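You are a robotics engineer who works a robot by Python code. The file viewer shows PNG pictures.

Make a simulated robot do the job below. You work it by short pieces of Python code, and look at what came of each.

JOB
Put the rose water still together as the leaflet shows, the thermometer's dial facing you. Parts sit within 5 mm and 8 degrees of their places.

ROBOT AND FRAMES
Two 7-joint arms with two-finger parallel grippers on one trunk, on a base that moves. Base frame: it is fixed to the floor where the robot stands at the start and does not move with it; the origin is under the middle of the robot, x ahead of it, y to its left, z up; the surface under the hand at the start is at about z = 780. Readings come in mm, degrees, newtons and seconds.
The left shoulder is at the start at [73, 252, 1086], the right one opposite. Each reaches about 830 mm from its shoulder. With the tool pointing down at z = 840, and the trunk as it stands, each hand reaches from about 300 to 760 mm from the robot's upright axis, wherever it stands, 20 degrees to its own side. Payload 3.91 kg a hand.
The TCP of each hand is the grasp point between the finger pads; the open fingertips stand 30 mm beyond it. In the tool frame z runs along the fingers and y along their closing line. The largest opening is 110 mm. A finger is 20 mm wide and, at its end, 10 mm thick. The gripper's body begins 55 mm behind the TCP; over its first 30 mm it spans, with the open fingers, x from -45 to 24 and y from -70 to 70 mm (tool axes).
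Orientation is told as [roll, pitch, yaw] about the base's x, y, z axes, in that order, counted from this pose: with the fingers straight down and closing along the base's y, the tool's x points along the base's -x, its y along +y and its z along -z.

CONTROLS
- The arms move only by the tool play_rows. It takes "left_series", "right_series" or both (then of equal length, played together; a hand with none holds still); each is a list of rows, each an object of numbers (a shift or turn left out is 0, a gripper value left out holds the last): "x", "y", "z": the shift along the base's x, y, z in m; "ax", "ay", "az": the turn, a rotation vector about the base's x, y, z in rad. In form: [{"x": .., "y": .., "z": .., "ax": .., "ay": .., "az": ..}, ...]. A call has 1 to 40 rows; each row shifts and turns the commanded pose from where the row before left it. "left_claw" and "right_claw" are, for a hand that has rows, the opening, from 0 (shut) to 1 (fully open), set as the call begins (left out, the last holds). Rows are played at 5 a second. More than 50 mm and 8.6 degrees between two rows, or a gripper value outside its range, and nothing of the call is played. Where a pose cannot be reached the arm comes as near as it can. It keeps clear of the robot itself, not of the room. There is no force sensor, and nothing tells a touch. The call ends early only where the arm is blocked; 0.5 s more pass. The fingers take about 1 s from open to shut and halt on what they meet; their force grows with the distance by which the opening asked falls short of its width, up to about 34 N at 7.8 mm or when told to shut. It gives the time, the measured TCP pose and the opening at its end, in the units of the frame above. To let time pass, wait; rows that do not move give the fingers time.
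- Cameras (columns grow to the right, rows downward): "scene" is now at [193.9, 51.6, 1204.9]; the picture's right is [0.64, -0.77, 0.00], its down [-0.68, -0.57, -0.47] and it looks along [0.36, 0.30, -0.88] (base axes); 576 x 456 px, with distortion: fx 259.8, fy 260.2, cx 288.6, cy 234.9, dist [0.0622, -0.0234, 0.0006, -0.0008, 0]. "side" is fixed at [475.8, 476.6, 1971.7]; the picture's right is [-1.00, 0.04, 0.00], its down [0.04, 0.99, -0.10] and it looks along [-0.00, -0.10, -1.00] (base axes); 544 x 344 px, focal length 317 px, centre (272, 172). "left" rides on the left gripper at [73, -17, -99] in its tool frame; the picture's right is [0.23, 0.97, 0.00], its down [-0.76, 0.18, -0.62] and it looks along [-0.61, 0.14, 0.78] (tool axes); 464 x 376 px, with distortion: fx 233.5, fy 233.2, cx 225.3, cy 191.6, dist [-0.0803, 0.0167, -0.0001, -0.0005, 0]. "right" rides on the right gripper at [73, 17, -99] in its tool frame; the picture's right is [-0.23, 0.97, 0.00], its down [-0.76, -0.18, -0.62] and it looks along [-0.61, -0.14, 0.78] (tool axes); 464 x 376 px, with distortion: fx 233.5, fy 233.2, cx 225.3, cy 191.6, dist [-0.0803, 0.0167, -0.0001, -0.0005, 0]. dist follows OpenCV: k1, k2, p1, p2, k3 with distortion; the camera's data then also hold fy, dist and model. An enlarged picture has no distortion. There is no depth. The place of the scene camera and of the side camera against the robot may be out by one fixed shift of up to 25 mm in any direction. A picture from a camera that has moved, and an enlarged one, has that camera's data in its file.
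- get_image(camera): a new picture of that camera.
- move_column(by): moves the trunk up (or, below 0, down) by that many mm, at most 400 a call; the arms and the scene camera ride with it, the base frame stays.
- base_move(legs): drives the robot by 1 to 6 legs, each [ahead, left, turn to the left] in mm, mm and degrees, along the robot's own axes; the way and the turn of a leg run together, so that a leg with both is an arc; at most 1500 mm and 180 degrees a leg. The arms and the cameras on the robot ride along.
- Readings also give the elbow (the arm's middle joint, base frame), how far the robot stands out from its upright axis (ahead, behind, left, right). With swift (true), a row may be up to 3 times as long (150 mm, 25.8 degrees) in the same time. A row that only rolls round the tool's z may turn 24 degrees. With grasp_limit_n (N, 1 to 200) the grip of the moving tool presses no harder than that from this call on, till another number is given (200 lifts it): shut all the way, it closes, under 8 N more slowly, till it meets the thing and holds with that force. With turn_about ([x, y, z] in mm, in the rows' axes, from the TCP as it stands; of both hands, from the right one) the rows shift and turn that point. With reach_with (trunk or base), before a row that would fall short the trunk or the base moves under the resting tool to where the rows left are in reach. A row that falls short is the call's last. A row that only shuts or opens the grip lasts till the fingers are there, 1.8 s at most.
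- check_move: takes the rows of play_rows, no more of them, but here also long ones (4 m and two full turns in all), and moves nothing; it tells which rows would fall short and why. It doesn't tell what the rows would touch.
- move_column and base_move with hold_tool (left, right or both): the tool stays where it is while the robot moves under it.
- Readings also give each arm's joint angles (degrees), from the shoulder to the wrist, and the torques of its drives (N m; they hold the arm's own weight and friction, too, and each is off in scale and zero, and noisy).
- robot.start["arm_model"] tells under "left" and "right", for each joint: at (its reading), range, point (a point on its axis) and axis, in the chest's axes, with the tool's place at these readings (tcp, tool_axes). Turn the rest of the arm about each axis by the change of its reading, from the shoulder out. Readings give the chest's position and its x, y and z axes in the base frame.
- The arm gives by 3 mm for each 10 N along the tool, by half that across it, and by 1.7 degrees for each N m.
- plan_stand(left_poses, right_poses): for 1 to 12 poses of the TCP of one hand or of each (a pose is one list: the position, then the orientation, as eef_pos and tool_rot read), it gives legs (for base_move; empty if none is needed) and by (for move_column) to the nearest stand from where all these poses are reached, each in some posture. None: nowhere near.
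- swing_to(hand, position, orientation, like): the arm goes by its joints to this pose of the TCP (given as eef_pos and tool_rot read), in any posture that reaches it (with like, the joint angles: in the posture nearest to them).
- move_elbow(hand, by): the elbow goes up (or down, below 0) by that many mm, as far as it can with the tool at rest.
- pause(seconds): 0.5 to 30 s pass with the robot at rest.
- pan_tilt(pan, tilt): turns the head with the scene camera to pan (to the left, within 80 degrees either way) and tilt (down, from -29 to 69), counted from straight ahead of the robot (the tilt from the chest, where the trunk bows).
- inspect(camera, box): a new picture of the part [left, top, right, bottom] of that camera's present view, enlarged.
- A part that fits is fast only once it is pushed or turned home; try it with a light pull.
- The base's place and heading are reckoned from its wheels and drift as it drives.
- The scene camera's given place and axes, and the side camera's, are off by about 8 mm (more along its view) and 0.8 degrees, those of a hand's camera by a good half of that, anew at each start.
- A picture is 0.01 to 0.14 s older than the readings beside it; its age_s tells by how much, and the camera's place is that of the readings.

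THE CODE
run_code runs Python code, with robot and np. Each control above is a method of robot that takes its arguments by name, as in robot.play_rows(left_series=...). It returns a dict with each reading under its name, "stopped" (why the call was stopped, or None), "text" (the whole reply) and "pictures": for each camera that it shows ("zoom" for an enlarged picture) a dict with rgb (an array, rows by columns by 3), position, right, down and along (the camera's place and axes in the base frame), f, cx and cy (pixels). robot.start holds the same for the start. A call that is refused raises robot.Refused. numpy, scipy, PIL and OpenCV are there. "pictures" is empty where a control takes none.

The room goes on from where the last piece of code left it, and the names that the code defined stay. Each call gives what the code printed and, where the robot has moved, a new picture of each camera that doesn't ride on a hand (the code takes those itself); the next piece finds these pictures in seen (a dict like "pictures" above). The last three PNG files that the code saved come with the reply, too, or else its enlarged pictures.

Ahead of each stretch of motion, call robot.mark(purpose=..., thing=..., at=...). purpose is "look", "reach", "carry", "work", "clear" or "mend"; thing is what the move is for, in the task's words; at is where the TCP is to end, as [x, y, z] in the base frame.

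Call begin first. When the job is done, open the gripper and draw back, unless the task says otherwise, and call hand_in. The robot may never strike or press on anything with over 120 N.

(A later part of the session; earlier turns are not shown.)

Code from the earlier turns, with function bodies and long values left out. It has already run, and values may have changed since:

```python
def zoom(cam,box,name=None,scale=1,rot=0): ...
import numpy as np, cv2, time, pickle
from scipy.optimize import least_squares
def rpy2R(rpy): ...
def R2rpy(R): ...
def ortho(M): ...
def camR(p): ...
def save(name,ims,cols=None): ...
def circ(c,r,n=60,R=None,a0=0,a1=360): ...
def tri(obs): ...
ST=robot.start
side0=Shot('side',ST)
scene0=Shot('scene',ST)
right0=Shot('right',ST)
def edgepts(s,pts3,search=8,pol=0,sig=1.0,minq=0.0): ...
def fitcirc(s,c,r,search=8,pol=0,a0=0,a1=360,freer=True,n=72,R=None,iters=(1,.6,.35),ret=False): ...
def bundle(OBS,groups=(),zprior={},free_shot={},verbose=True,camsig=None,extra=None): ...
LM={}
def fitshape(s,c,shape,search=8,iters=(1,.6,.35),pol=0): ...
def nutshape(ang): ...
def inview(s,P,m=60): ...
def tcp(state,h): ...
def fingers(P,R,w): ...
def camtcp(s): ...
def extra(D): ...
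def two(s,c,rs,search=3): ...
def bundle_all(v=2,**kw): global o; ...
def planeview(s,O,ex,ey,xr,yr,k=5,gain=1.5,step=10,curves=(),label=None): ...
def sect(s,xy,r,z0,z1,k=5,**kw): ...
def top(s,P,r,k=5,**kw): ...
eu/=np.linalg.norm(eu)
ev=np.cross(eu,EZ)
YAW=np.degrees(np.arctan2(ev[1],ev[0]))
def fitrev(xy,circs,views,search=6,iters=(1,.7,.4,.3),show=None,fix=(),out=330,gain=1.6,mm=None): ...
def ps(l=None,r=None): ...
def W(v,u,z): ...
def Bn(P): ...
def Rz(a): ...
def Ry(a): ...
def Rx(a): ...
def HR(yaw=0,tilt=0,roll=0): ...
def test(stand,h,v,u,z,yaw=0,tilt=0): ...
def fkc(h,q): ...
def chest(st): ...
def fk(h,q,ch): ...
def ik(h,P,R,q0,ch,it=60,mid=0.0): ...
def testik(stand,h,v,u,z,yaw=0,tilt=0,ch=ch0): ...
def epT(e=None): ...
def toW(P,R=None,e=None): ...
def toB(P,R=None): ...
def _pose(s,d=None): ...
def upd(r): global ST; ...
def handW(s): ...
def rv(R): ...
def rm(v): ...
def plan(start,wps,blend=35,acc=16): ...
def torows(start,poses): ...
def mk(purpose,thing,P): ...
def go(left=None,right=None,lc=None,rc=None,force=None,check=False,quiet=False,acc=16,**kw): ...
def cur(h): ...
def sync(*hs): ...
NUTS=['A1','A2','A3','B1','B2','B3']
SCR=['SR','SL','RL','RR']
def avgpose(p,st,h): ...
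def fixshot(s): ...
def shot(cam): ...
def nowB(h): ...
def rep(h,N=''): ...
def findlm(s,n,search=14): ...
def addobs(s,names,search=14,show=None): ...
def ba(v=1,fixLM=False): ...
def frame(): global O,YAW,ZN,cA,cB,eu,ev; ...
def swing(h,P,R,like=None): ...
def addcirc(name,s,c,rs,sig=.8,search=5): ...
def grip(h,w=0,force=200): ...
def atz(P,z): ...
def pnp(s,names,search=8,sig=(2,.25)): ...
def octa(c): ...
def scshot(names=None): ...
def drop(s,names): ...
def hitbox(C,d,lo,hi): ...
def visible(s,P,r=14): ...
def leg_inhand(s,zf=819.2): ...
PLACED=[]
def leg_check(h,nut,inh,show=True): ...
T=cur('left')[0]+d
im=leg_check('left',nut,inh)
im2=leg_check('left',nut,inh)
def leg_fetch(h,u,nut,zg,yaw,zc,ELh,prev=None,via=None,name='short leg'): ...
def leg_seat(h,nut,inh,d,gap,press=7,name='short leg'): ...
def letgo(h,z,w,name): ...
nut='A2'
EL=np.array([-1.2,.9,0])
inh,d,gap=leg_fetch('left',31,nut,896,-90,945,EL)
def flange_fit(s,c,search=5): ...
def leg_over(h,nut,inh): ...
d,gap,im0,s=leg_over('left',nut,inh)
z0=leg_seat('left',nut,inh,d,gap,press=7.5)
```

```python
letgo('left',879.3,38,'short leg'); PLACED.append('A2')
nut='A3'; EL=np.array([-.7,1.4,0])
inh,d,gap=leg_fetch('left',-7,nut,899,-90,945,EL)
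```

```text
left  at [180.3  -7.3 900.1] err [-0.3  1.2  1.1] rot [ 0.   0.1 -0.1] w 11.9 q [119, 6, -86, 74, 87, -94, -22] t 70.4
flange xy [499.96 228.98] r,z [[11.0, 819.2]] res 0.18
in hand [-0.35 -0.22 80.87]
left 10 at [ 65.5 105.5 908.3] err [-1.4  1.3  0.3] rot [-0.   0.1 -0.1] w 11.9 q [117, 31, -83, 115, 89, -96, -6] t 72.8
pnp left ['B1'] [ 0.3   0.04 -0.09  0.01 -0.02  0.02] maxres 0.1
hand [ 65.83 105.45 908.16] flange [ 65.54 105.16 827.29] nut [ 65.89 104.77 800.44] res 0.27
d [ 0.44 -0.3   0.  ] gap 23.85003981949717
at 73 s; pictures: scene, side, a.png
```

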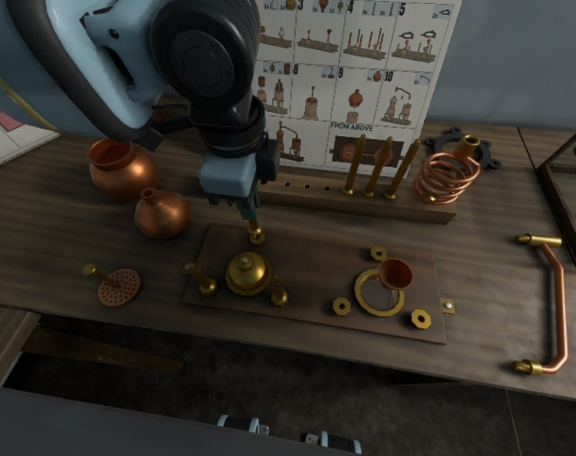

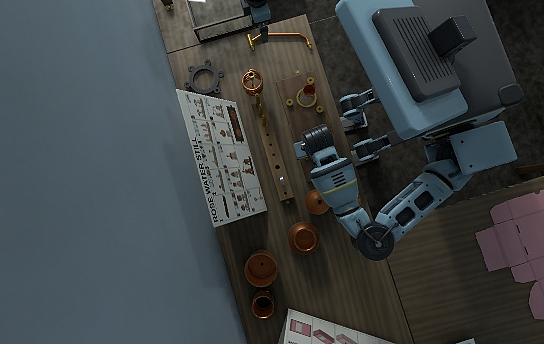

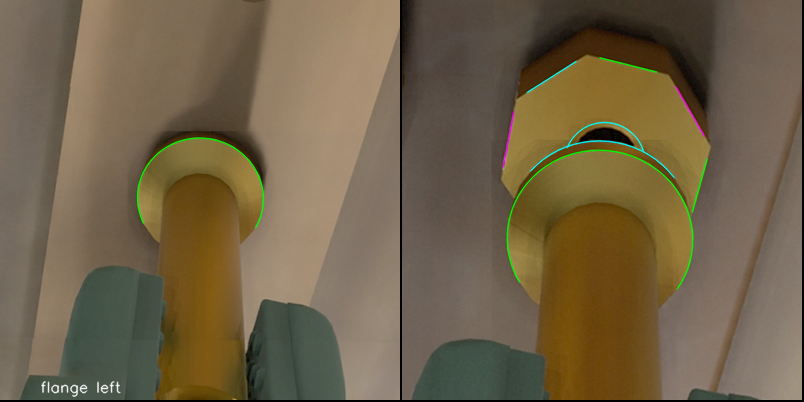

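```python
z0=leg_seat('left',nut,inh,d,gap,press=6.5)
r2=shot('right')
save('b.png',r2.crop((1620,1000),3000,1700,out=1200,gain=1.4))
print([n for n in NUTS+SCR if visible(r2,LM[n])])
```

```text
left 6 at [ 65.9 104.2 883.8] err [-1.1  0.5  5.4] rot [-0.1 -0.  -0.1] w 11.8 q [114, 31, -85, 115, 86, -94, -7] t 74.3
flange xy [362.18 309.21] r,z [[11.0, 803.0]] res 0.13
hand [ 65.87 104.19 883.85] gap -0.5 off [ 0.3 -1.2] tq [12.83, 0.61, 5.18, -0.57]
left 2 at [ 66.6 105.2 888.6] err [-0.7  1.6  1.1] rot [-0.   0.2 -0.1] w 11.8 q [115, 31, -85, 115, 87, -94, -7] t 75.1
flange xy [362.35 310.43] r,z [[11.0, 807.7]] res 0.20
hand [ 66.58 105.2  888.58] gap 4.3 off [ 0.4 -0. ] tq [16.58, 0.25, 7.92, -0.32]
['RR']
at 75 s; pictures: scene, side, a.png, b.png
```

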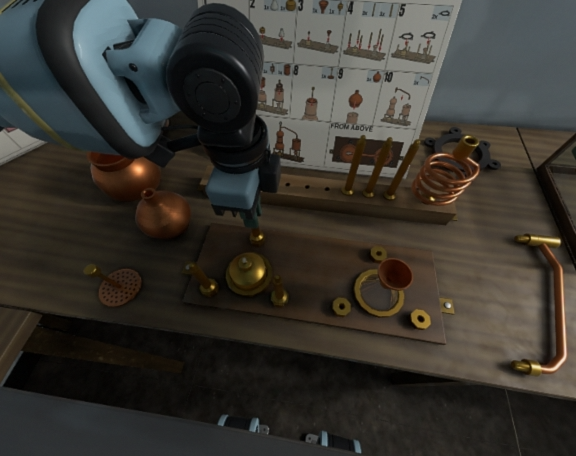

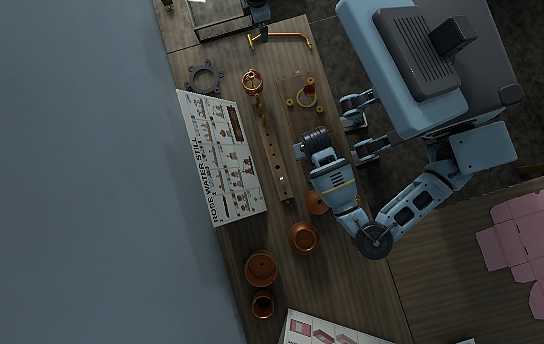

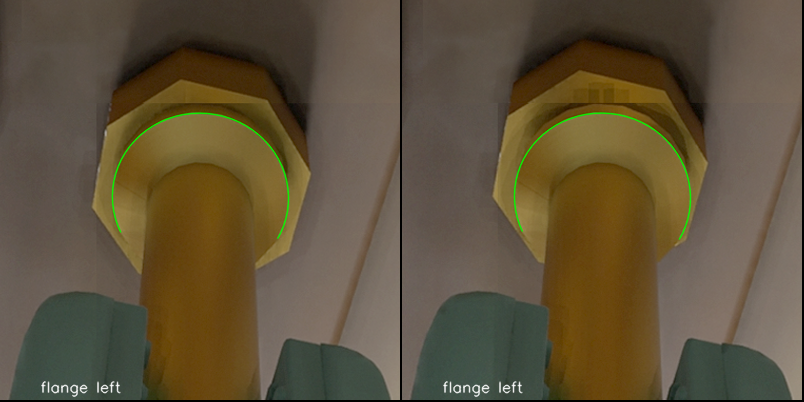

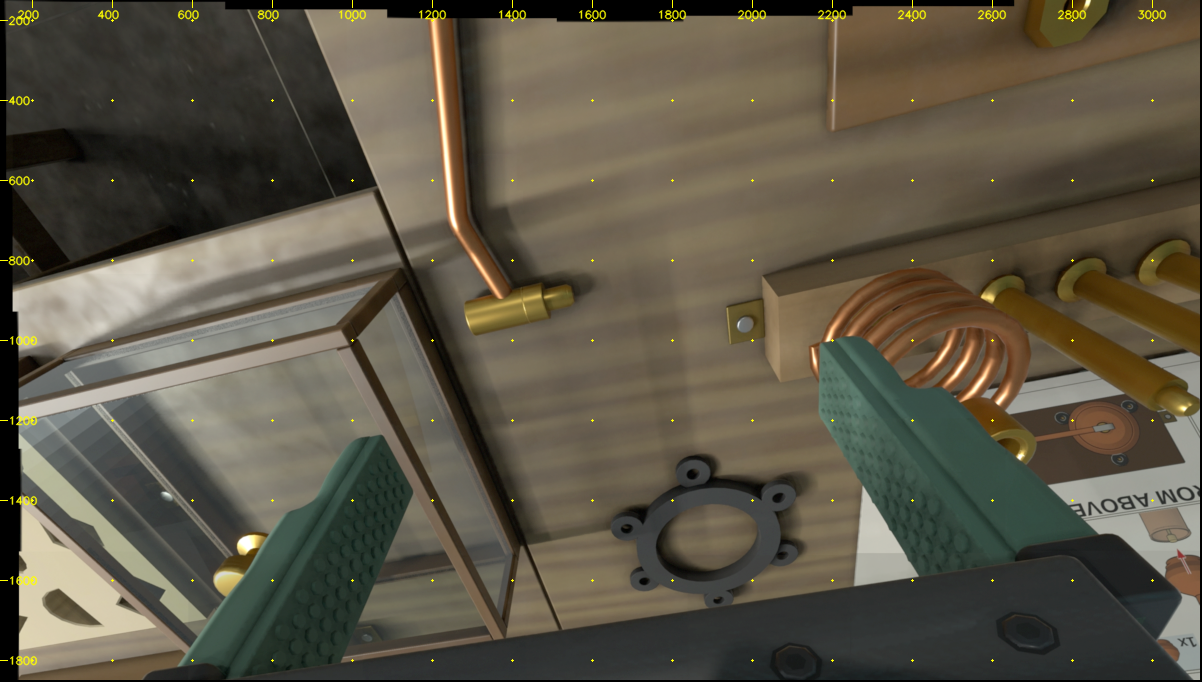

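```python
T=cur('left')[0]; mk('work','short leg',atz(T,884))
go(left=[(atz(T,883.5),None,3)]); print(ST['left_joint torques'])
go(left=[(atz(T,876.5),None,4)]); im=leg_check('left',nut,inh)
zc=handW(shot('left'))[0][2]
go(left=[(atz(T,zc+1.8),None,5)]); im2=leg_check('left',nut,inh)
save('a.png',[im,im2])
```

```text
left 2 at [ 66.4 104.2 884.5] err [-0.6  0.6  1. ] rot [-0.   0.1 -0.1] w 11.8 q [115, 31, -85, 115, 86, -94, -7] t 75.7
[16.03, 0.95, 7.42, -0.36, -0.14, -0.04, -0.12]
left 2 at [ 65.2 104.6 884. ] err [-1.9  0.7  7.5] rot [-0.1  0.1 -0.1] w 11.9 q [115, 31, -85, 115, 86, -94, -7] t 76.2
flange xy [361.28 309.48] r,z [[11.0, 803.1]] res 0.18
hand [ 65.19 104.64 884.  ] gap -0.3 off [-0.6 -1. ] tq [11.26, 0.37, 4.26, -1.04]
left 2 at [ 65.2 104.7 884. ] err [-2.   0.8 -1.8] rot [-0.2  0.1 -0.1] w 11.8 q [115, 31, -85, 115, 86, -94, -7] t 76.8
flange xy [361.24 309.43] r,z [[11.0, 803.1]] res 0.13
hand [ 65.16 104.73 884.  ] gap -0.3 off [-0.7 -1. ] tq [18.86, 2.22, 10.14, -0.43]
at 77 s; pictures: scene, side, a.png
```

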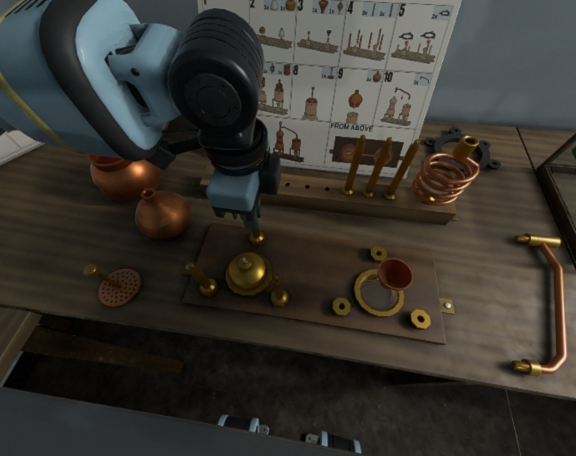

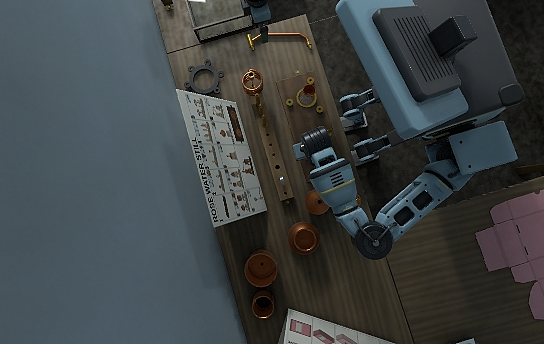

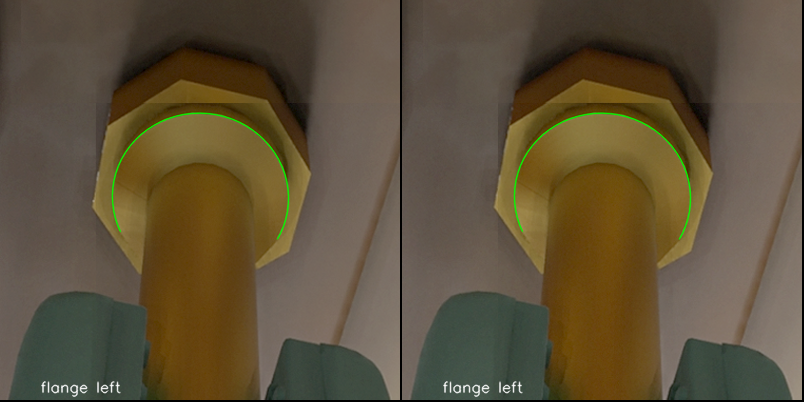

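```python
letgo('left',884,38,'short leg'); PLACED.append('A3')
T=cur('left')[0]; RR=HR(90); pl=W(180,-121,0)
mk('reach','long leg',atz(pl,936))
go(left=[(atz(T,945),None,30,25),(W(164,383,945),None,45)],right=[(W(120,-230,1020),HR(55),35,60),(atz(pl,1005),RR,35,20),(atz(pl,980),None,20)],rc=38)
s=shot('right'); r3=s; P,R=handW(s); print(Bn(P),[n for n in NUTS+SCR if visible(s,LM[n])])
x,cv_=flange_fit(s,atz(pl,819.2),8); print(Bn(x))
x2,i=fitrev(pl,[(6.5,929),(2.4,940)],[(s,0,(0,100)),(s,1,None)],show='leg',out=500,fix=(3,5),search=14,mm=40); print(Bn(x2[:2]))
save('a.png',[s.crop((1620,1000),3000,1700,out=900,gain=1.4,curves=cv_),i[0]])
```

```text
left 17 at [163.8 384.6 945.5] err [-0.6  1.5  0.5] rot [-0.1  0.2 -0.1] w 38.0 q [118, 60, -78, 94, 90, -100, -56] t 81.3
right 17 at [ 179.5 -120.8  979.4] err [-0.5  0.1 -0.6] rot [ 0.1 -0.  -0.1] w 38.2 q [126, 28, -84, 89, 95, -98, -28] t 81.3
[ 179.53 -120.83  979.42] ['A2', 'B1', 'B3']
[ 179.66 -120.14  819.2 ]
leg xy [526.8  119.21] r,z [[6.4, 929.0], [2.5, 940.0]] res 0.17
[ 179.32 -120.58]
at 81 s; pictures: scene, side, a.png
```

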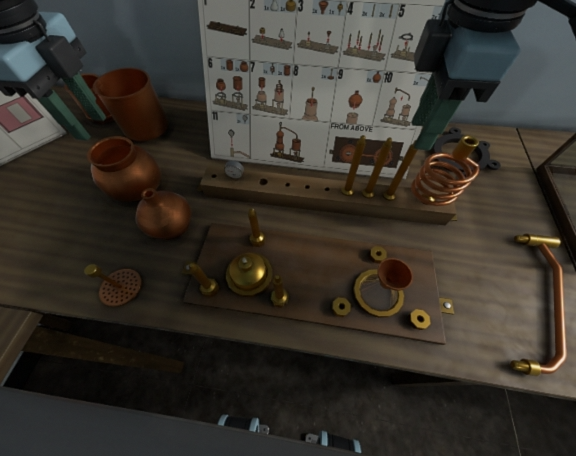

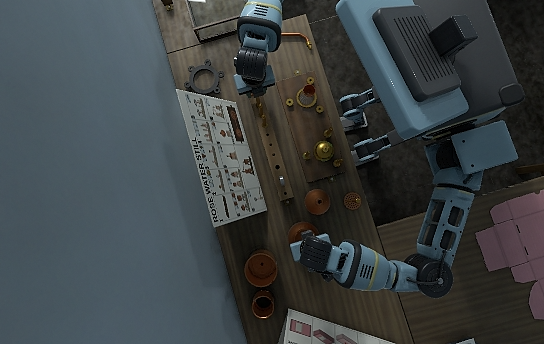

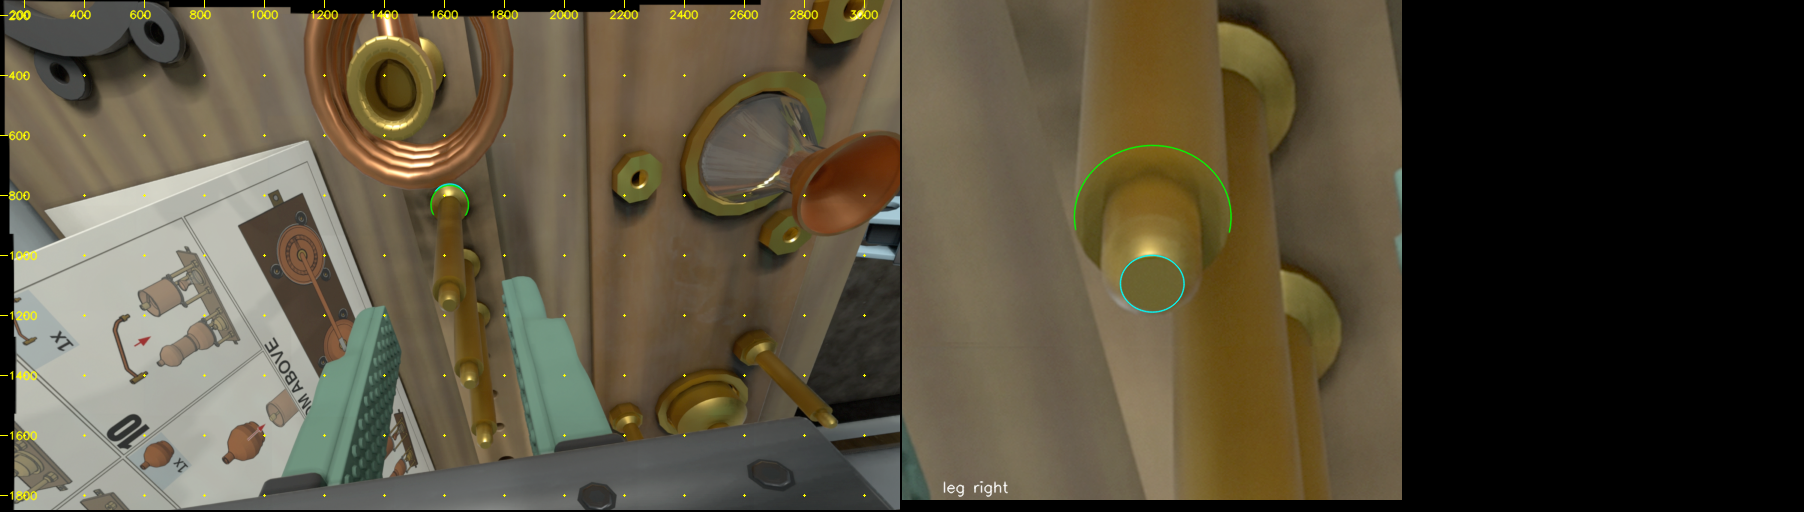

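```python
I=addobs(r3,['B3'],search=10)+addobs(r2,['RR'],search=10)
I.append(addcirc('coil',r3,LM['coil'],[11.05],search=25,sig=1.5))
ba(); frame(); print(ZN,Bn(LM['coil']),Bn(handW(r3)[0]))
save('b.png',I)
def leg_inhand(s,zf=819.2):
    P,R=handW(s); x,cv_=flange_fit(s,atz(P,zf),9); x,cv_=flange_fit(s,x,3)
    return R.T@(x-P),[s.look(x,50,out=400,gain=1.5,grid=False,curves=cv_)]
def leg_carry(h,nut,zg,yaw,ELh,name):
    R_=HR(yaw); grip(h,0,200)
    s=shot(h); inh,i=leg_inhand(s); print('in hand',inh)
    if np.abs(inh[:2]).max()>2.5: inh[:2]=0
    T=cur(h)[0]; mk('carry',name,atz(LM[nut],zg-15))
    tgt=atz(LM[nut],0)-atz(R_@inh,0)-ELh
    go(**{h:[(atz(T,zg+22),None,14,0),(atz(T,zg+42),None,30,16),(atz(T-60*ev,zg+42),None,40,30),(atz(tgt,zg+42),None,45,18),(atz(tgt,zg+9),None,22)]})
    d,gap,im,s=leg_over(h,nut,inh); print('d',d,'gap',gap)
    save('a.png',[i[0],im]); return inh,d,gap
ER=np.array([-.3,0,0]); nut='B2'
go(right=[(atz(pl-ER,930),None,18)],quiet=True)
inh,d,gap=leg_carry('right',nut,930,90,ER,'long leg')
```

```text
right {'B3': [-0.5, 0.8]}
right {'RR': [0.2, 0.2]}
left [ 2.7  -1.55  2.39 -0.26  0.33 -0.22] +- [0.24 0.29 0.55 0.08 0.08 0.05]
right [ 0.05 -0.34  3.12 -0.28  0.28 -0.32] +- [0.29 0.32 0.55 0.1  0.1  0.05]
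EP [-0.1  -0.84  0.11 -0.02 -0.    0.35] cost 53 dof 156 last shots [[-0.07, 0.16, 0.01, 0.02, 0.06, 0.04], [-0.07, 0.02, -0.02, 0.0, 0.02, 0.01], [-0.07, -0.15, -0.08, 0.03, 0.02, -0.11]]
800.8993357016807 [ 179.71 -187.1   946.72] [ 179.84 -121.51  979.52]
right  at [ 179.2 -122.2  929.6] err [-0.9 -1.4 -0.4] rot [ 0.1  0.  -0.2] w 12.5 q [122, 29, -86, 90, 91, -95, -28] t 83.3
in hand [  0.98  -0.25 110.39]
right 11 at [ -32.1 -160.2  939.1] err [0.6 1.2 0.1] rot [ 0.1 -0.1 -0.2] w 12.5 q [123, 47, -83, 139, 98, -94, 3] t 86.0
pnp right ['B3'] [-0.13 -0.64 -0.45 -0.06  0.02 -0.01] maxres 0.1
hand [ -32.38 -160.93  938.53] flange [ -32.35 -160.85  828.14] nut [ -33.08 -162.21  800.89] res 0.30
d [-0.37 -1.5   0.  ] gap 24.252946549680587
at 86 s; pictures: scene, side, b.png, a.png
```

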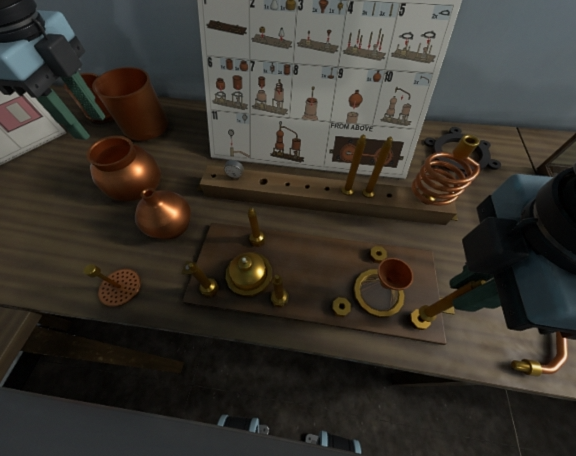

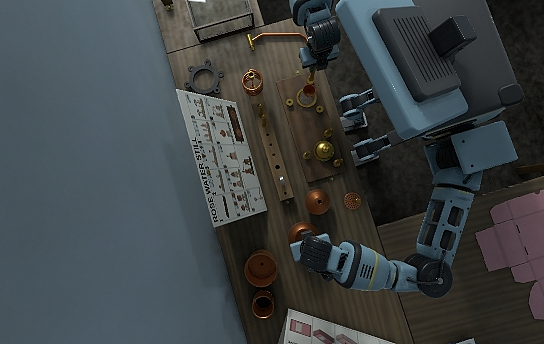

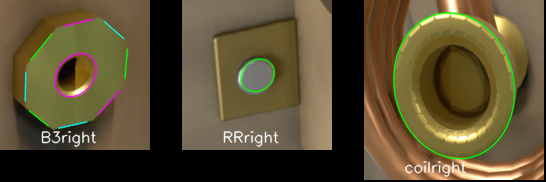

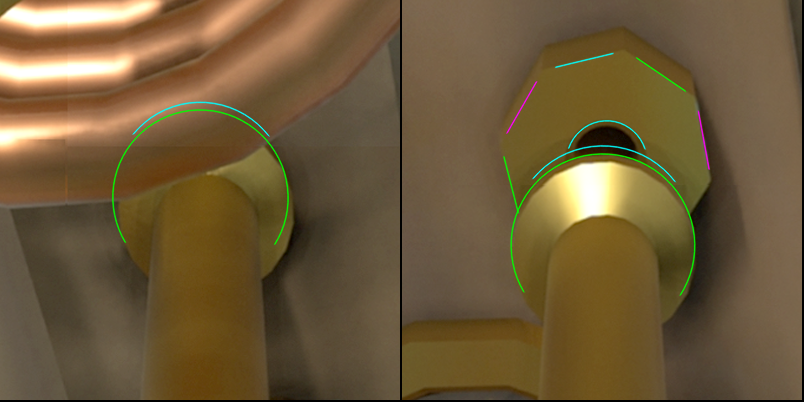

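```python
inh=np.array([-.2,-.2,110.]); d,gap,im0,s=leg_over('right',nut,inh); print(d,gap); save('b.png',im0)
def leg_seat(h,nut,inh,d,gap,press=6.5,name='long leg'):
    assert np.linalg.norm(d)<3.2
    T=cur(h)[0]+d; z0=T[2]-gap
    go(**{h:[(atz(T,z0+21),None,4,2),(atz(T,z0-press),None,6)]})
    im=leg_check(h,nut,inh); zc=toW(nowB(h)[0])[2]
    if zc-z0>2.2: print('NOT HOME'); save('a.png',im); return zc
    mk('work',name,atz(T,zc+1.7))
    go(**{h:[(atz(T,zc+1.7),None,6)]})
    im2=leg_check(h,nut,inh)
    save('a.png',[im,im2]); return zc
zc=leg_seat('right',nut,inh,d,gap)
```

```text
pnp right ['B3'] [-0.13 -0.64 -0.45 -0.06  0.02 -0.01] maxres 0.1
hand [ -32.38 -160.92  938.54] flange [ -32.23 -160.    828.54] nut [ -33.07 -162.23  800.89] res 0.25
[-0.27 -2.37  0.  ] 24.646707123060423
right 6 at [ -33.1 -162.6  913.9] err [0.4 1.  6.1] rot [ 0.1 -0.1 -0.3] w 12.5 q [121, 48, -86, 140, 93, -92, 2] t 87.5
flange xy [330.94  27.66] r,z [[11.0, 803.9]] res 0.24
hand [ -33.15 -162.62  913.91] gap 0.0 off [-0.   0.6] tq [8.1, -0.45, 1.74, 0.12]
right 2 at [ -33.1 -162.7  913.9] err [ 0.5  1.  -1.7] rot [ 0.1 -0.1 -0.3] w 12.5 q [121, 48, -86, 140, 93, -92, 3] t 88.2
flange xy [330.98  27.66] r,z [[11.0, 803.9]] res 0.27
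hand [ -33.06 -162.67  913.93] gap 0.0 off [0.  0.6] tq [12.3, 0.3, 6.05, 0.06]
at 88 s; pictures: scene, side, b.png, a.png
```

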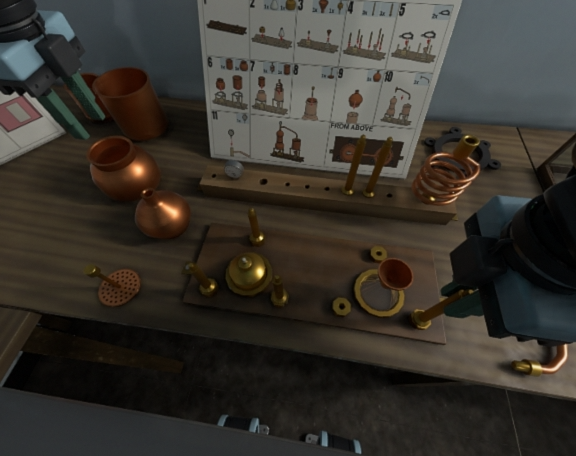

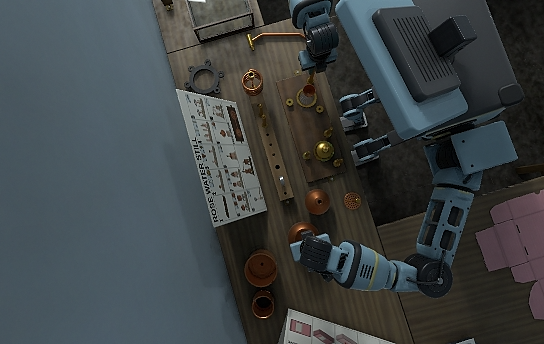

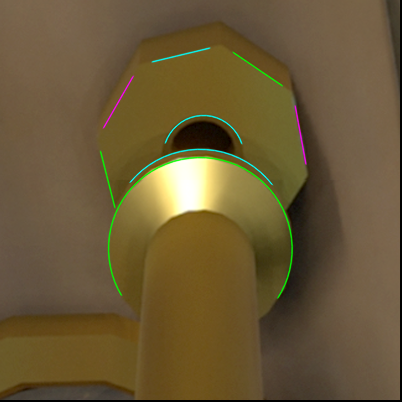

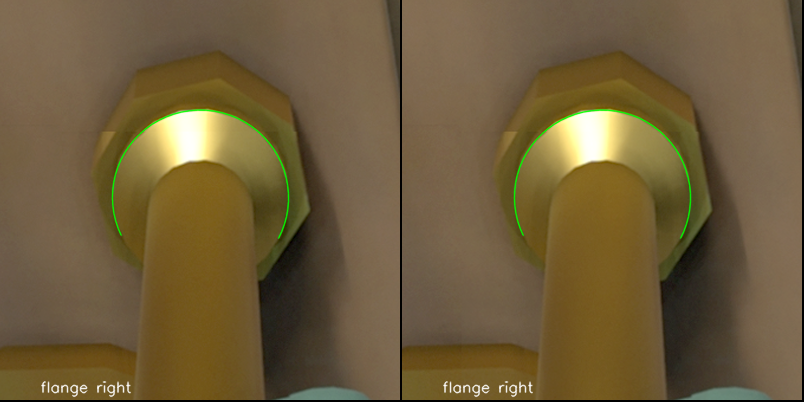

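```python
def leg_reach(h,u,zg,zc,ELh,name):
    T=cur(h)[0]; pl=W(180,u,0); mk('reach',name,atz(pl,zg))
    go(**{h:[(atz(T,zc),None,30,20),(atz(pl-ELh,zc),None,48,16),(atz(pl-ELh,zg),None,20)]},quiet=True)
def leg_inhand(s,zf=819.7):
    P,R=handW(s); x,cv_=flange_fit(s,atz(P,zf),7); x,cv_=flange_fit(s,x,3)
    return R.T@(x-P),[s.look(x,50,out=400,gain=1.5,grid=False,curves=cv_)]
letgo('right',zc,38,'long leg'); PLACED.append('B2')
ER=np.array([-.3,0,0]); nut='B1'
leg_reach('right',-83,930,985,ER,'long leg')
inh,d,gap=leg_carry('right',nut,930,90,np.array([.3,.8,0]),'long leg')
```

```text
right  at [181.1 -82.8 929.2] err [ 0.7  0.5 -0.8] rot [ 0.1  0.1 -0.2] w 12.3 q [122, 23, -86, 87, 91, -94, -26] t 92.4
in hand [ -0.18   0.28 109.46]
right 11 at [-32.4 -48.9 939. ] err [0.8 0.  0. ] rot [ 0.2 -0.  -0.2] w 12.3 q [125, 24, -85, 129, 97, -92, 15] t 95.0
pnp right ['B3'] [-0.01 -0.2  -0.04 -0.01  0.   -0.01] maxres 0.0
hand [-32.46 -49.14 938.98] flange [-32.53 -48.84 829.53] nut [-33.13 -47.81 800.9 ] res 0.42
d [-0.84  0.85  0.  ] gap 25.629392322626018
at 95 s; pictures: scene, side, a.png
```

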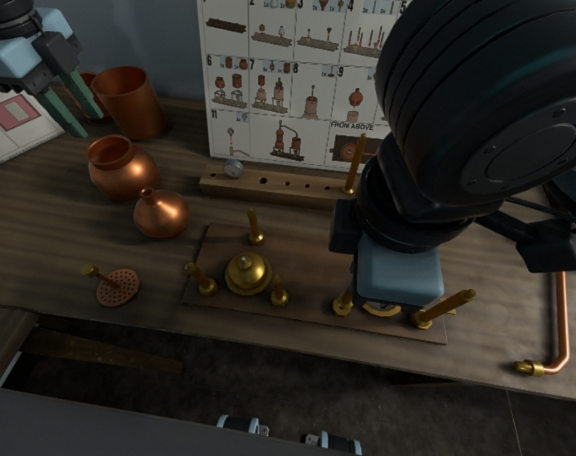

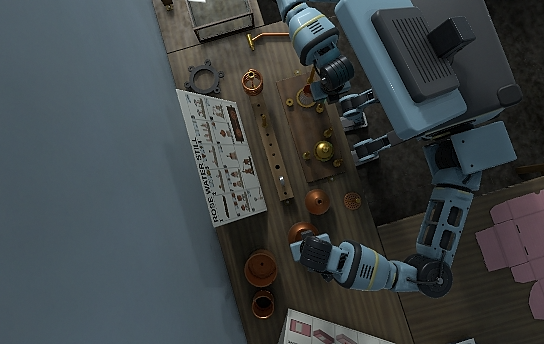

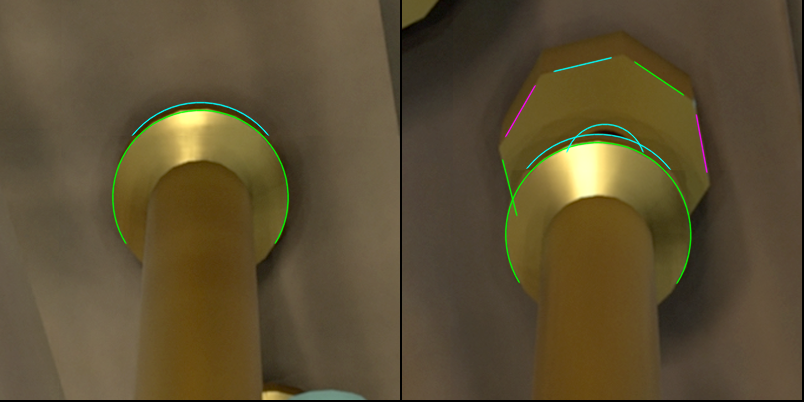

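```python
zc=leg_seat('right',nut,inh,d,gap)
```

```text
right 6 at [-32.9 -47.4 914.7] err [0.8 0.5 7.8] rot [ 0.1 -0.1 -0.3] w 12.3 q [123, 24, -88, 129, 93, -91, 16] t 96.3
flange xy [303.21 138.67] r,z [[11.0, 805.2]] res 0.37
hand [-32.9  -47.42 914.69] gap 1.3 off [0.1 0.7] tq [8.17, -0.5, 0.96, 0.42]
right 2 at [-32.7 -47.5 914.7] err [ 1.   0.5 -1.7] rot [ 0.1  0.  -0.3] w 12.3 q [123, 24, -88, 129, 93, -91, 16] t 96.9
flange xy [303.17 138.63] r,z [[11.0, 805.2]] res 0.38
hand [-32.73 -47.5  914.7 ] gap 1.3 off [0.  0.6] tq [14.17, 0.28, 7.18, 0.1]
at 97 s; pictures: scene, side, a.png
```

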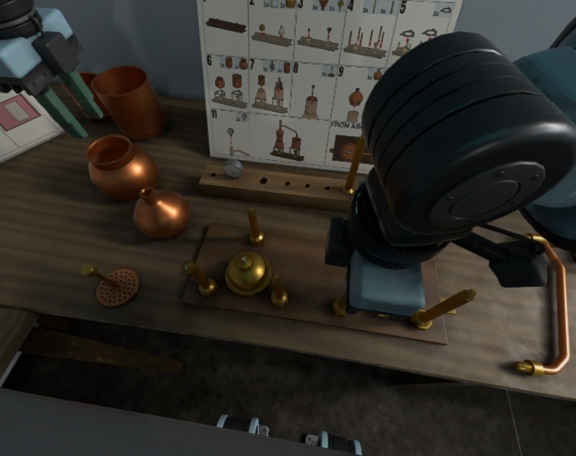

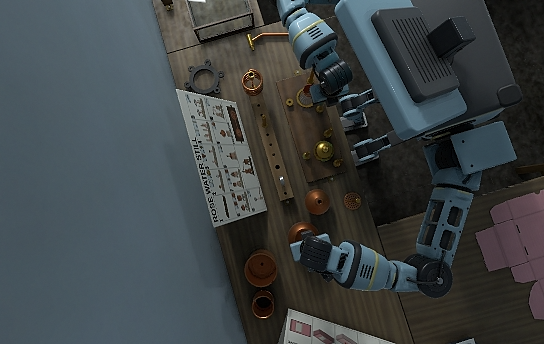

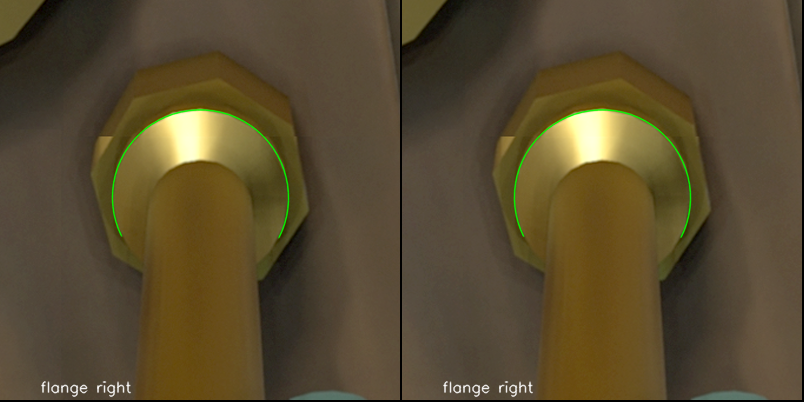

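```python
letgo('right',zc,38,'long leg'); PLACED.append('B1')
ER=np.array([.5,.4,0]); nut='B3'
leg_reach('right',-45,930,985,ER,'long leg')
inh,d,gap=leg_carry('right',nut,930,90,ER,'long leg')
```

```text
right  at [179.6 -45.2 929.8] err [ 0.1  0.1 -0.2] rot [ 0.1  0.  -0.3] w 12.1 q [123, 17, -87, 84, 92, -94, -23] t 101.2
in hand [ -0.43  -0.29 110.09]
right 9 at [  64.8 -105.7  938. ] err [-0.3 -0.1 -1. ] rot [ 0.1  0.  -0.3] w 12.1 q [124, 34, -85, 116, 95, -94, -7] t 103.4
hand [  64.8  -105.71  938.05] flange [  65.09 -105.12  827.96] nut [  65.62 -104.36  800.9 ] res 0.35
d [0.33 0.86 0.  ] gap 24.058819164997203
at 103 s; pictures: scene, side, a.png
```

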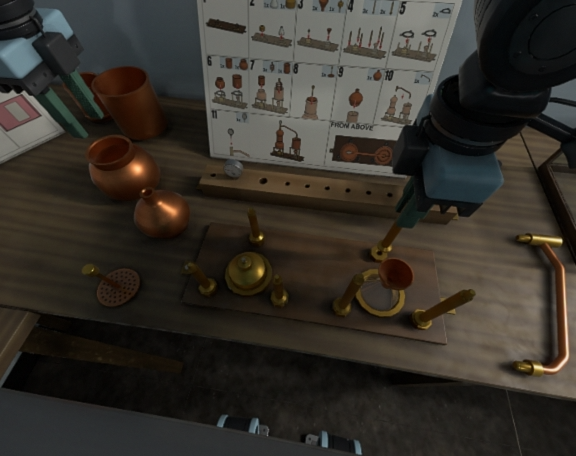

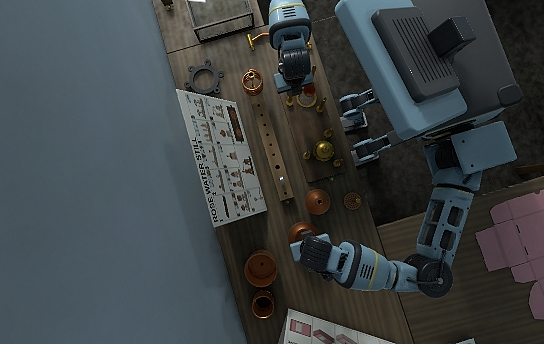

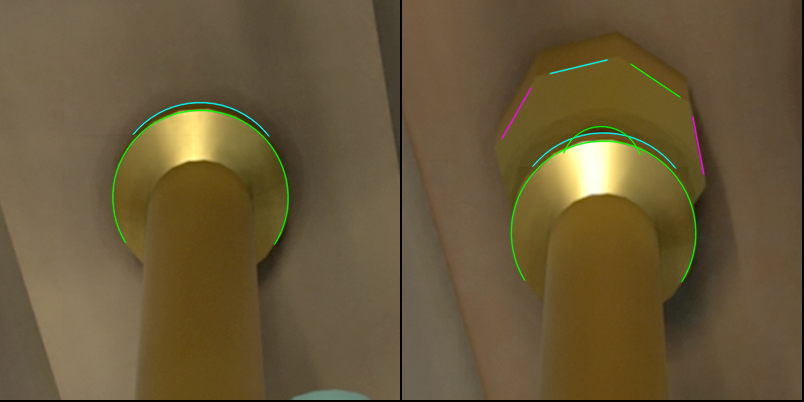

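```python
zc=leg_seat('right',nut,inh,d,gap)
cr=W(349,-288,0)
save('b.png',[top(s_,atz(cr,790),90,k=3.2,gain=2.2,step=20) for s_ in (side0,scene0,right0,r2)],2)
```

```text
right 6 at [  65.9 -105.5  914.6] err [ 0.4 -0.5  6.1] rot [ 0.1 -0.  -0.3] w 12.1 q [121, 34, -87, 116, 92, -93, -7] t 104.9
flange xy [413.14 106.7 ] r,z [[11.0, 804.5]] res 0.27
hand [  65.91 -105.55  914.58] gap 0.6 off [ 0.1 -0. ] tq [10.58, -0.27, 3.38, 0.53]
right 2 at [  66.1 -105.6  914.6] err [ 0.6 -0.6 -1.7] rot [ 0.1  0.1 -0.3] w 12.1 q [121, 34, -87, 116, 92, -93, -7] t 105.6
flange xy [413.14 106.67] r,z [[11.0, 804.5]] res 0.30
hand [  66.07 -105.61  914.6 ] gap 0.6 off [ 0.1 -0. ] tq [16.38, -0.07, 8.13, -0.06]
at 106 s; pictures: scene, side, a.png, b.png
```

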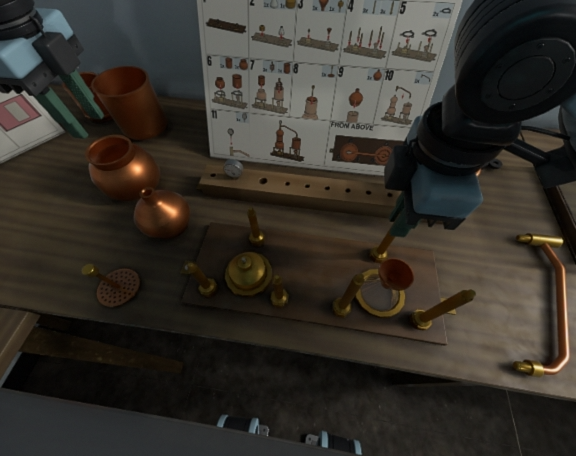

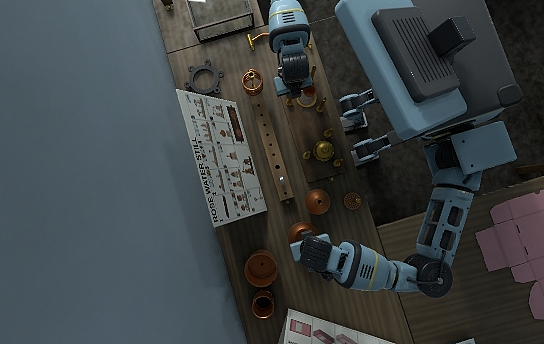

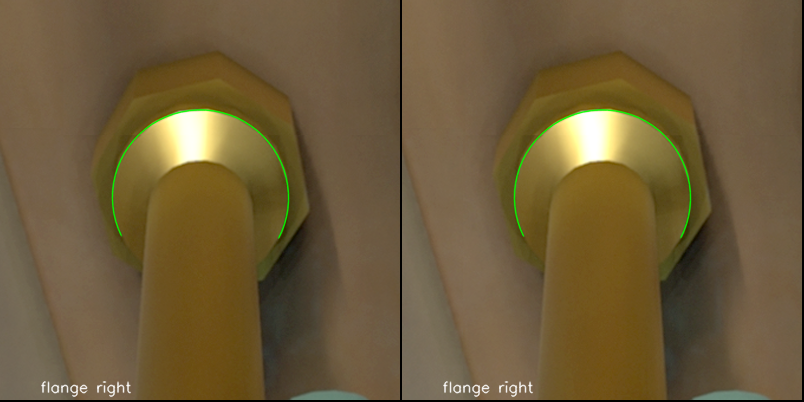

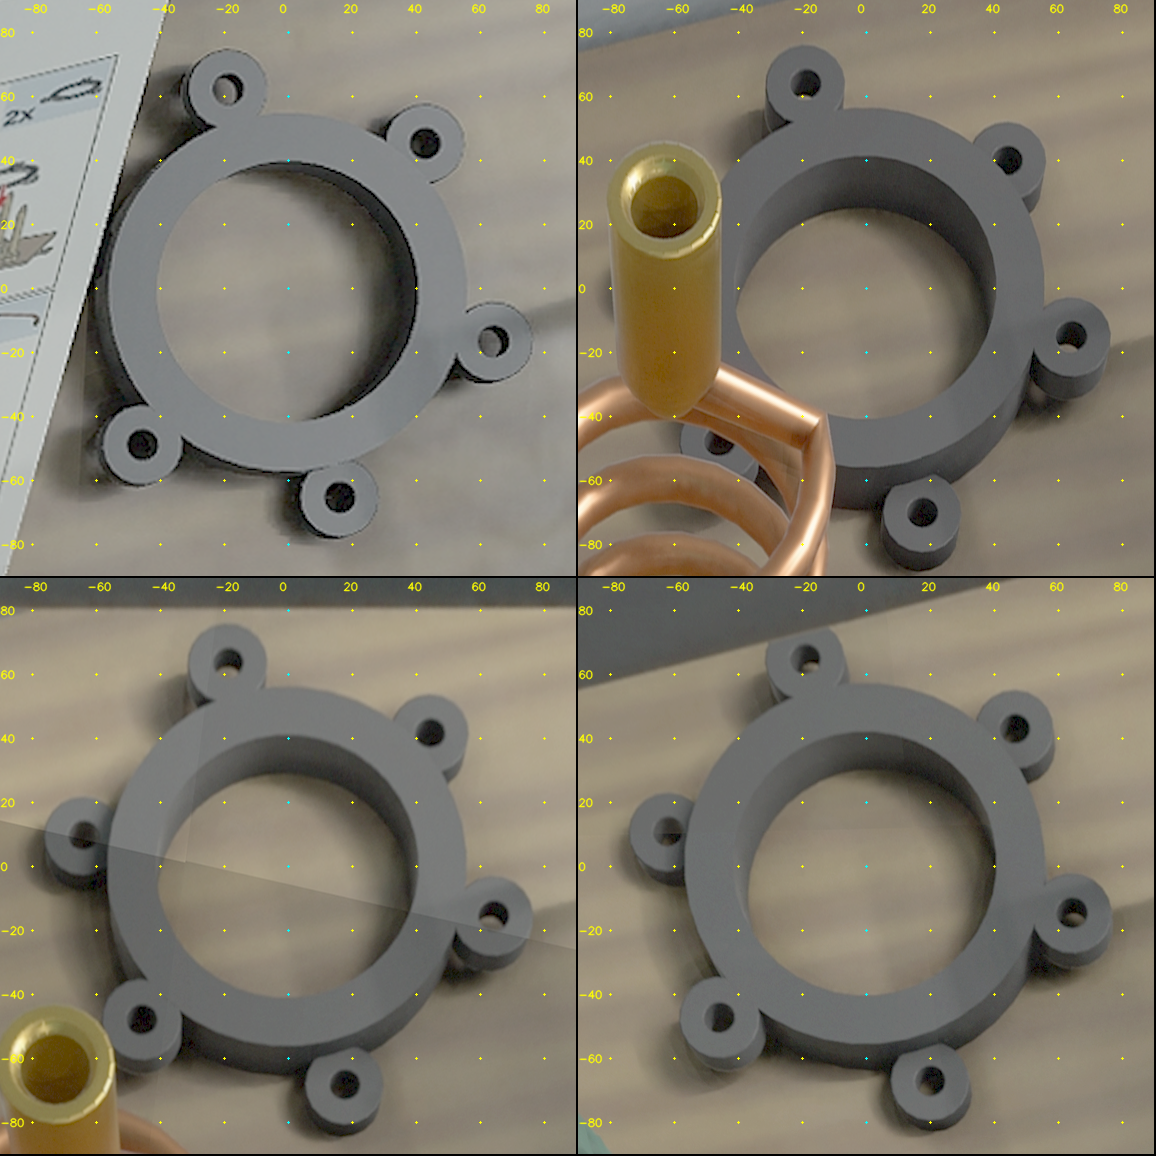

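```python
print('case top corner',Bn(tri([(side0,(1160,175)),(r2,(985,1010))])[0]),tri([(side0,(1160,175)),(r2,(985,1010))])[1],Bn(tri([(side0,(1512,70)),(r2,(985,1010))])[0]),tri([(side0,(1512,70)),(r2,(985,1010))])[1])
print('back edge',Bn(side0.atz((1000,320),779)),Bn(side0.atz((1400,1760),779)),'case foot',Bn(side0.atz((1205,258),779)),Bn(side0.atz((1525,160),779)))
print('leaflet BR',Bn(scene0.atz((2425,1065),779)),Bn(r3.atz((1143,620),779)))
def ringshape(ang,holes=(0,1,2)):
    return [circ(66*np.array([np.cos(np.radians(ang+120*k)),np.sin(np.radians(ang+120*k)),0]),4.6,24) for k in holes]
def fitring(views,c,ang,search=6,freez=True,R=np.eye(3),tilt=False,iters=(1,.7,.4,.3),out=500,rh=4.6):
    """views: (shot, lugs, inner arc or None). ang in the measuring frame"""
    x=np.r_[c,ang,0,0].astype(float); x0=x.copy()
    def shape(x,s,lugs,arc):
        Rt=rm(np.radians([x[4],x[5],0]))@R@Rz(x[3]); o=[]
        for k in lugs:
            p=66*np.array([np.cos(k*2*np.pi/3),np.sin(k*2*np.pi/3),0]); o.append(x[:3]+circ(p,rh,24)@Rt.T)
        if arc is not None: o.append(x[:3]+circ([0,0,0],41,40,a0=arc[0],a1=arc[1])@Rt.T)
        return o
    pw=np.array([.01,.01,.01 if freez is True else (30 if not freez else freez),.01,*([.3,.3] if tilt else [100,100])])
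    for f in iters:
        E=[[edgepts(v[0],p,max(search*f,2),sig=1.3) for p in shape(x,*v)] for v in views]
        def res(x):
            r=np.concatenate([np.minimum(val/(np.percentile(val,50)+1e-6),1)*np.sum((v[0].proj(p)-e)*nn,1) for v,Ev in zip(views,E) for p,(e,nn,val) in zip(shape(x,*v),Ev)])
            sc_=max(.7,search*f/5); return np.r_[np.sign(r)*sc_*np.sqrt(np.log1p((r/sc_)**2)),(x-x0)*pw]
        o=least_squares(res,x); x=o.x
    print('ring',Bn(x[:3]),'ang %.2f'%(x[3]-YAW),'tilt',x[4:],'res %.2f'%np.median(np.abs(o.fun)))
    return x,[v[0].look(x[:3],190,out=out,gain=2,grid=False,curves=shape(x,*v)) for v in views]
xr,I=fitring([(side0,(0,1,2),(0,360)),(scene0,(0,2),(150,400)),(right0,(0,1,2),(0,360)),(r2,(1,2),(0,360))],atz(cr,791),16.6,out=330)
save('a.png',I,4)
def pinch(xr,b,ztop,depth=5.2):
    "TCP for a pinch of the band at bench angle b"
    return np.r_[xr[:2],ztop-depth+30]+48.2*(np.cos(np.radians(b))*ev+np.sin(np.radians(b))*eu),HR(b-90)
Pg,Rg=pinch(xr,182.5,xr[2]); Pg2,Rg2=pinch(xr,208,xr[2]-6); print(Bn(Pg),Bn(Pg2))
T=cur('right')[0]
go(right=[(atz(T,985),None,30,20),(W(110,-280,985),None,45,60),(atz(Pg,900),Rg,45,40),(Pg,None,25,0),(atz(Pg,900),None,25,0),(atz(Pg2,900),Rg2,25,0),(Pg2,None,25,0)],check=True)
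for P_,R_ in ((Pg,Rg),(Pg2,Rg2)):
    q,e=ik('right',*toB(P_,R_),ST['right_joint angles'],chest(ST)); print(q,e,Bn(toW(fk('right',q,chest(ST))[2][3])))
```

```text
case top corner [ 400.47 -974.74  -39.94] [31.41 31.41] [ 108.99 -432.9   884.23] [0.47 0.47]
back edge [ 459.35 -432.83  779.  ] [459.96 500.63 779.  ] case foot [ 322.22 -434.63  779.  ] [ 106.6  -438.24  779.  ]
leaflet BR [ 268.64 -166.1   779.  ] [ 260.16 -166.36  779.  ]
ring [ 348.29 -287.46  791.01] ang 2.40 tilt [-0.  0.] res 0.26
[ 300.14 -289.56  815.81] [ 305.73 -310.09  809.81]
29 rows; every row is in reach
[113.31  28.91 -89.59  51.45  86.83 -83.28 -69.78] 0.13162945748624488 [   7.23 -379.73 1043.34]
[112.93  28.64 -89.86  46.96  87.39 -82.52 -99.51] 0.027659369547117497 [   7.57 -378.27 1041.11]
at 106 s; pictures: scene, side, a.png
```

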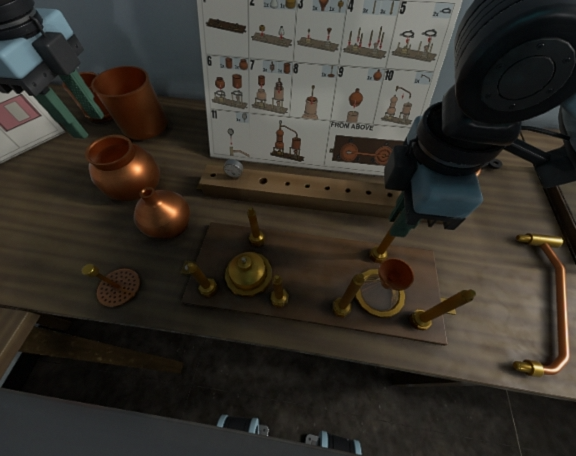

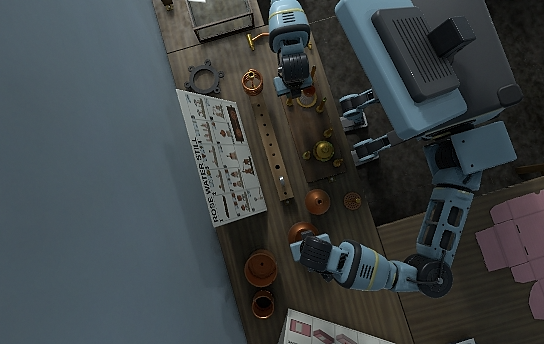

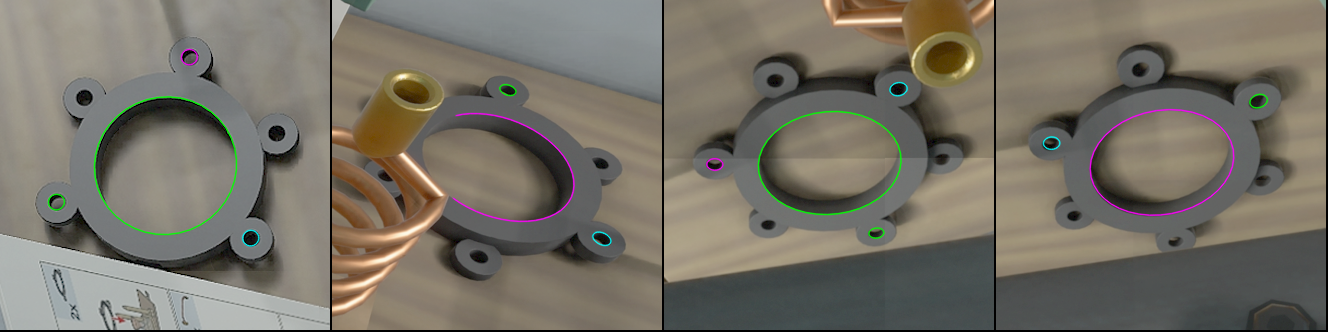

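```python
letgo('right',zc,32,'long leg'); PLACED.append('B3')
T=cur('right')[0]; mk('reach','support ring',Pg)
go(right=[(atz(T,980),None,30,20),(W(110,-285,980),None,48,70),(atz(Pg,880),Rg,45,30),(atz(Pg,838),None,20)])
s=shot('right'); P,R=handW(s)
x,I=fitring([(s,(0,1,2),(-100,130))],xr[:3],xr[3],search=12,out=800); print(Bn(P))
save('a.png',I)
```

```text
right 15 at [ 300.5 -289.2  839.3] err [0.2 0.4 1.3] rot [ 0.1 -0.  -0.3] w 32.2 q [114, 29, -86, 52, 85, -86, -69] t 109.9
ring [ 347.74 -286.64  791.66] ang 2.24 tilt [-0. -0.] res 0.31
[ 300.47 -289.21  839.3 ]
at 110 s; pictures: scene, side, a.png
```

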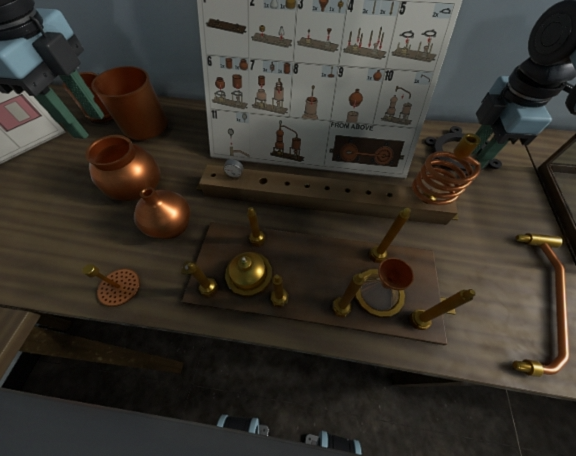

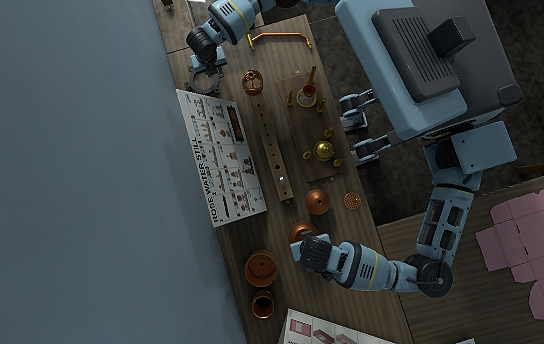

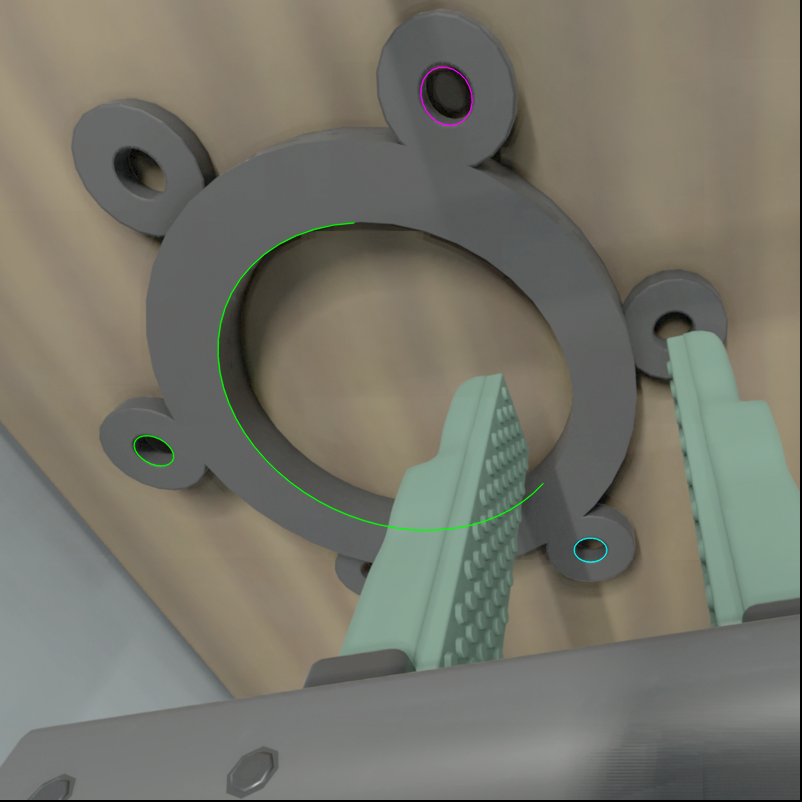

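```python
e=P-cur('right')[0]; Pg,Rg=pinch(x,182.3,x[2],5.2)
go(right=[(Pg-e*[1,1,.7],Rg,10)])
s=shot('right'); P,R=handW(s)
x,I=fitring([(s,(0,1,2),(-150,40))],x[:3],x[3],search=10,out=600); print(Bn(P),'in hand',R.T@(x[:3]-P))
save('a.png',I)
```

```text
right 3 at [ 299.7 -289.6  816.4] err [ 0.6 -0.5  0.8] rot [ 0.1 -0.1 -0.1] w 32.1 q [112, 29, -88, 51, 86, -84, -70] t 111.0
ring [ 347.   -286.96  790.77] ang 2.26 tilt [-0. -0.] res 0.33
[ 299.71 -289.57  816.36] in hand [ -0.77 -47.29  25.7 ]
at 111 s; pictures: scene, side, a.png
```

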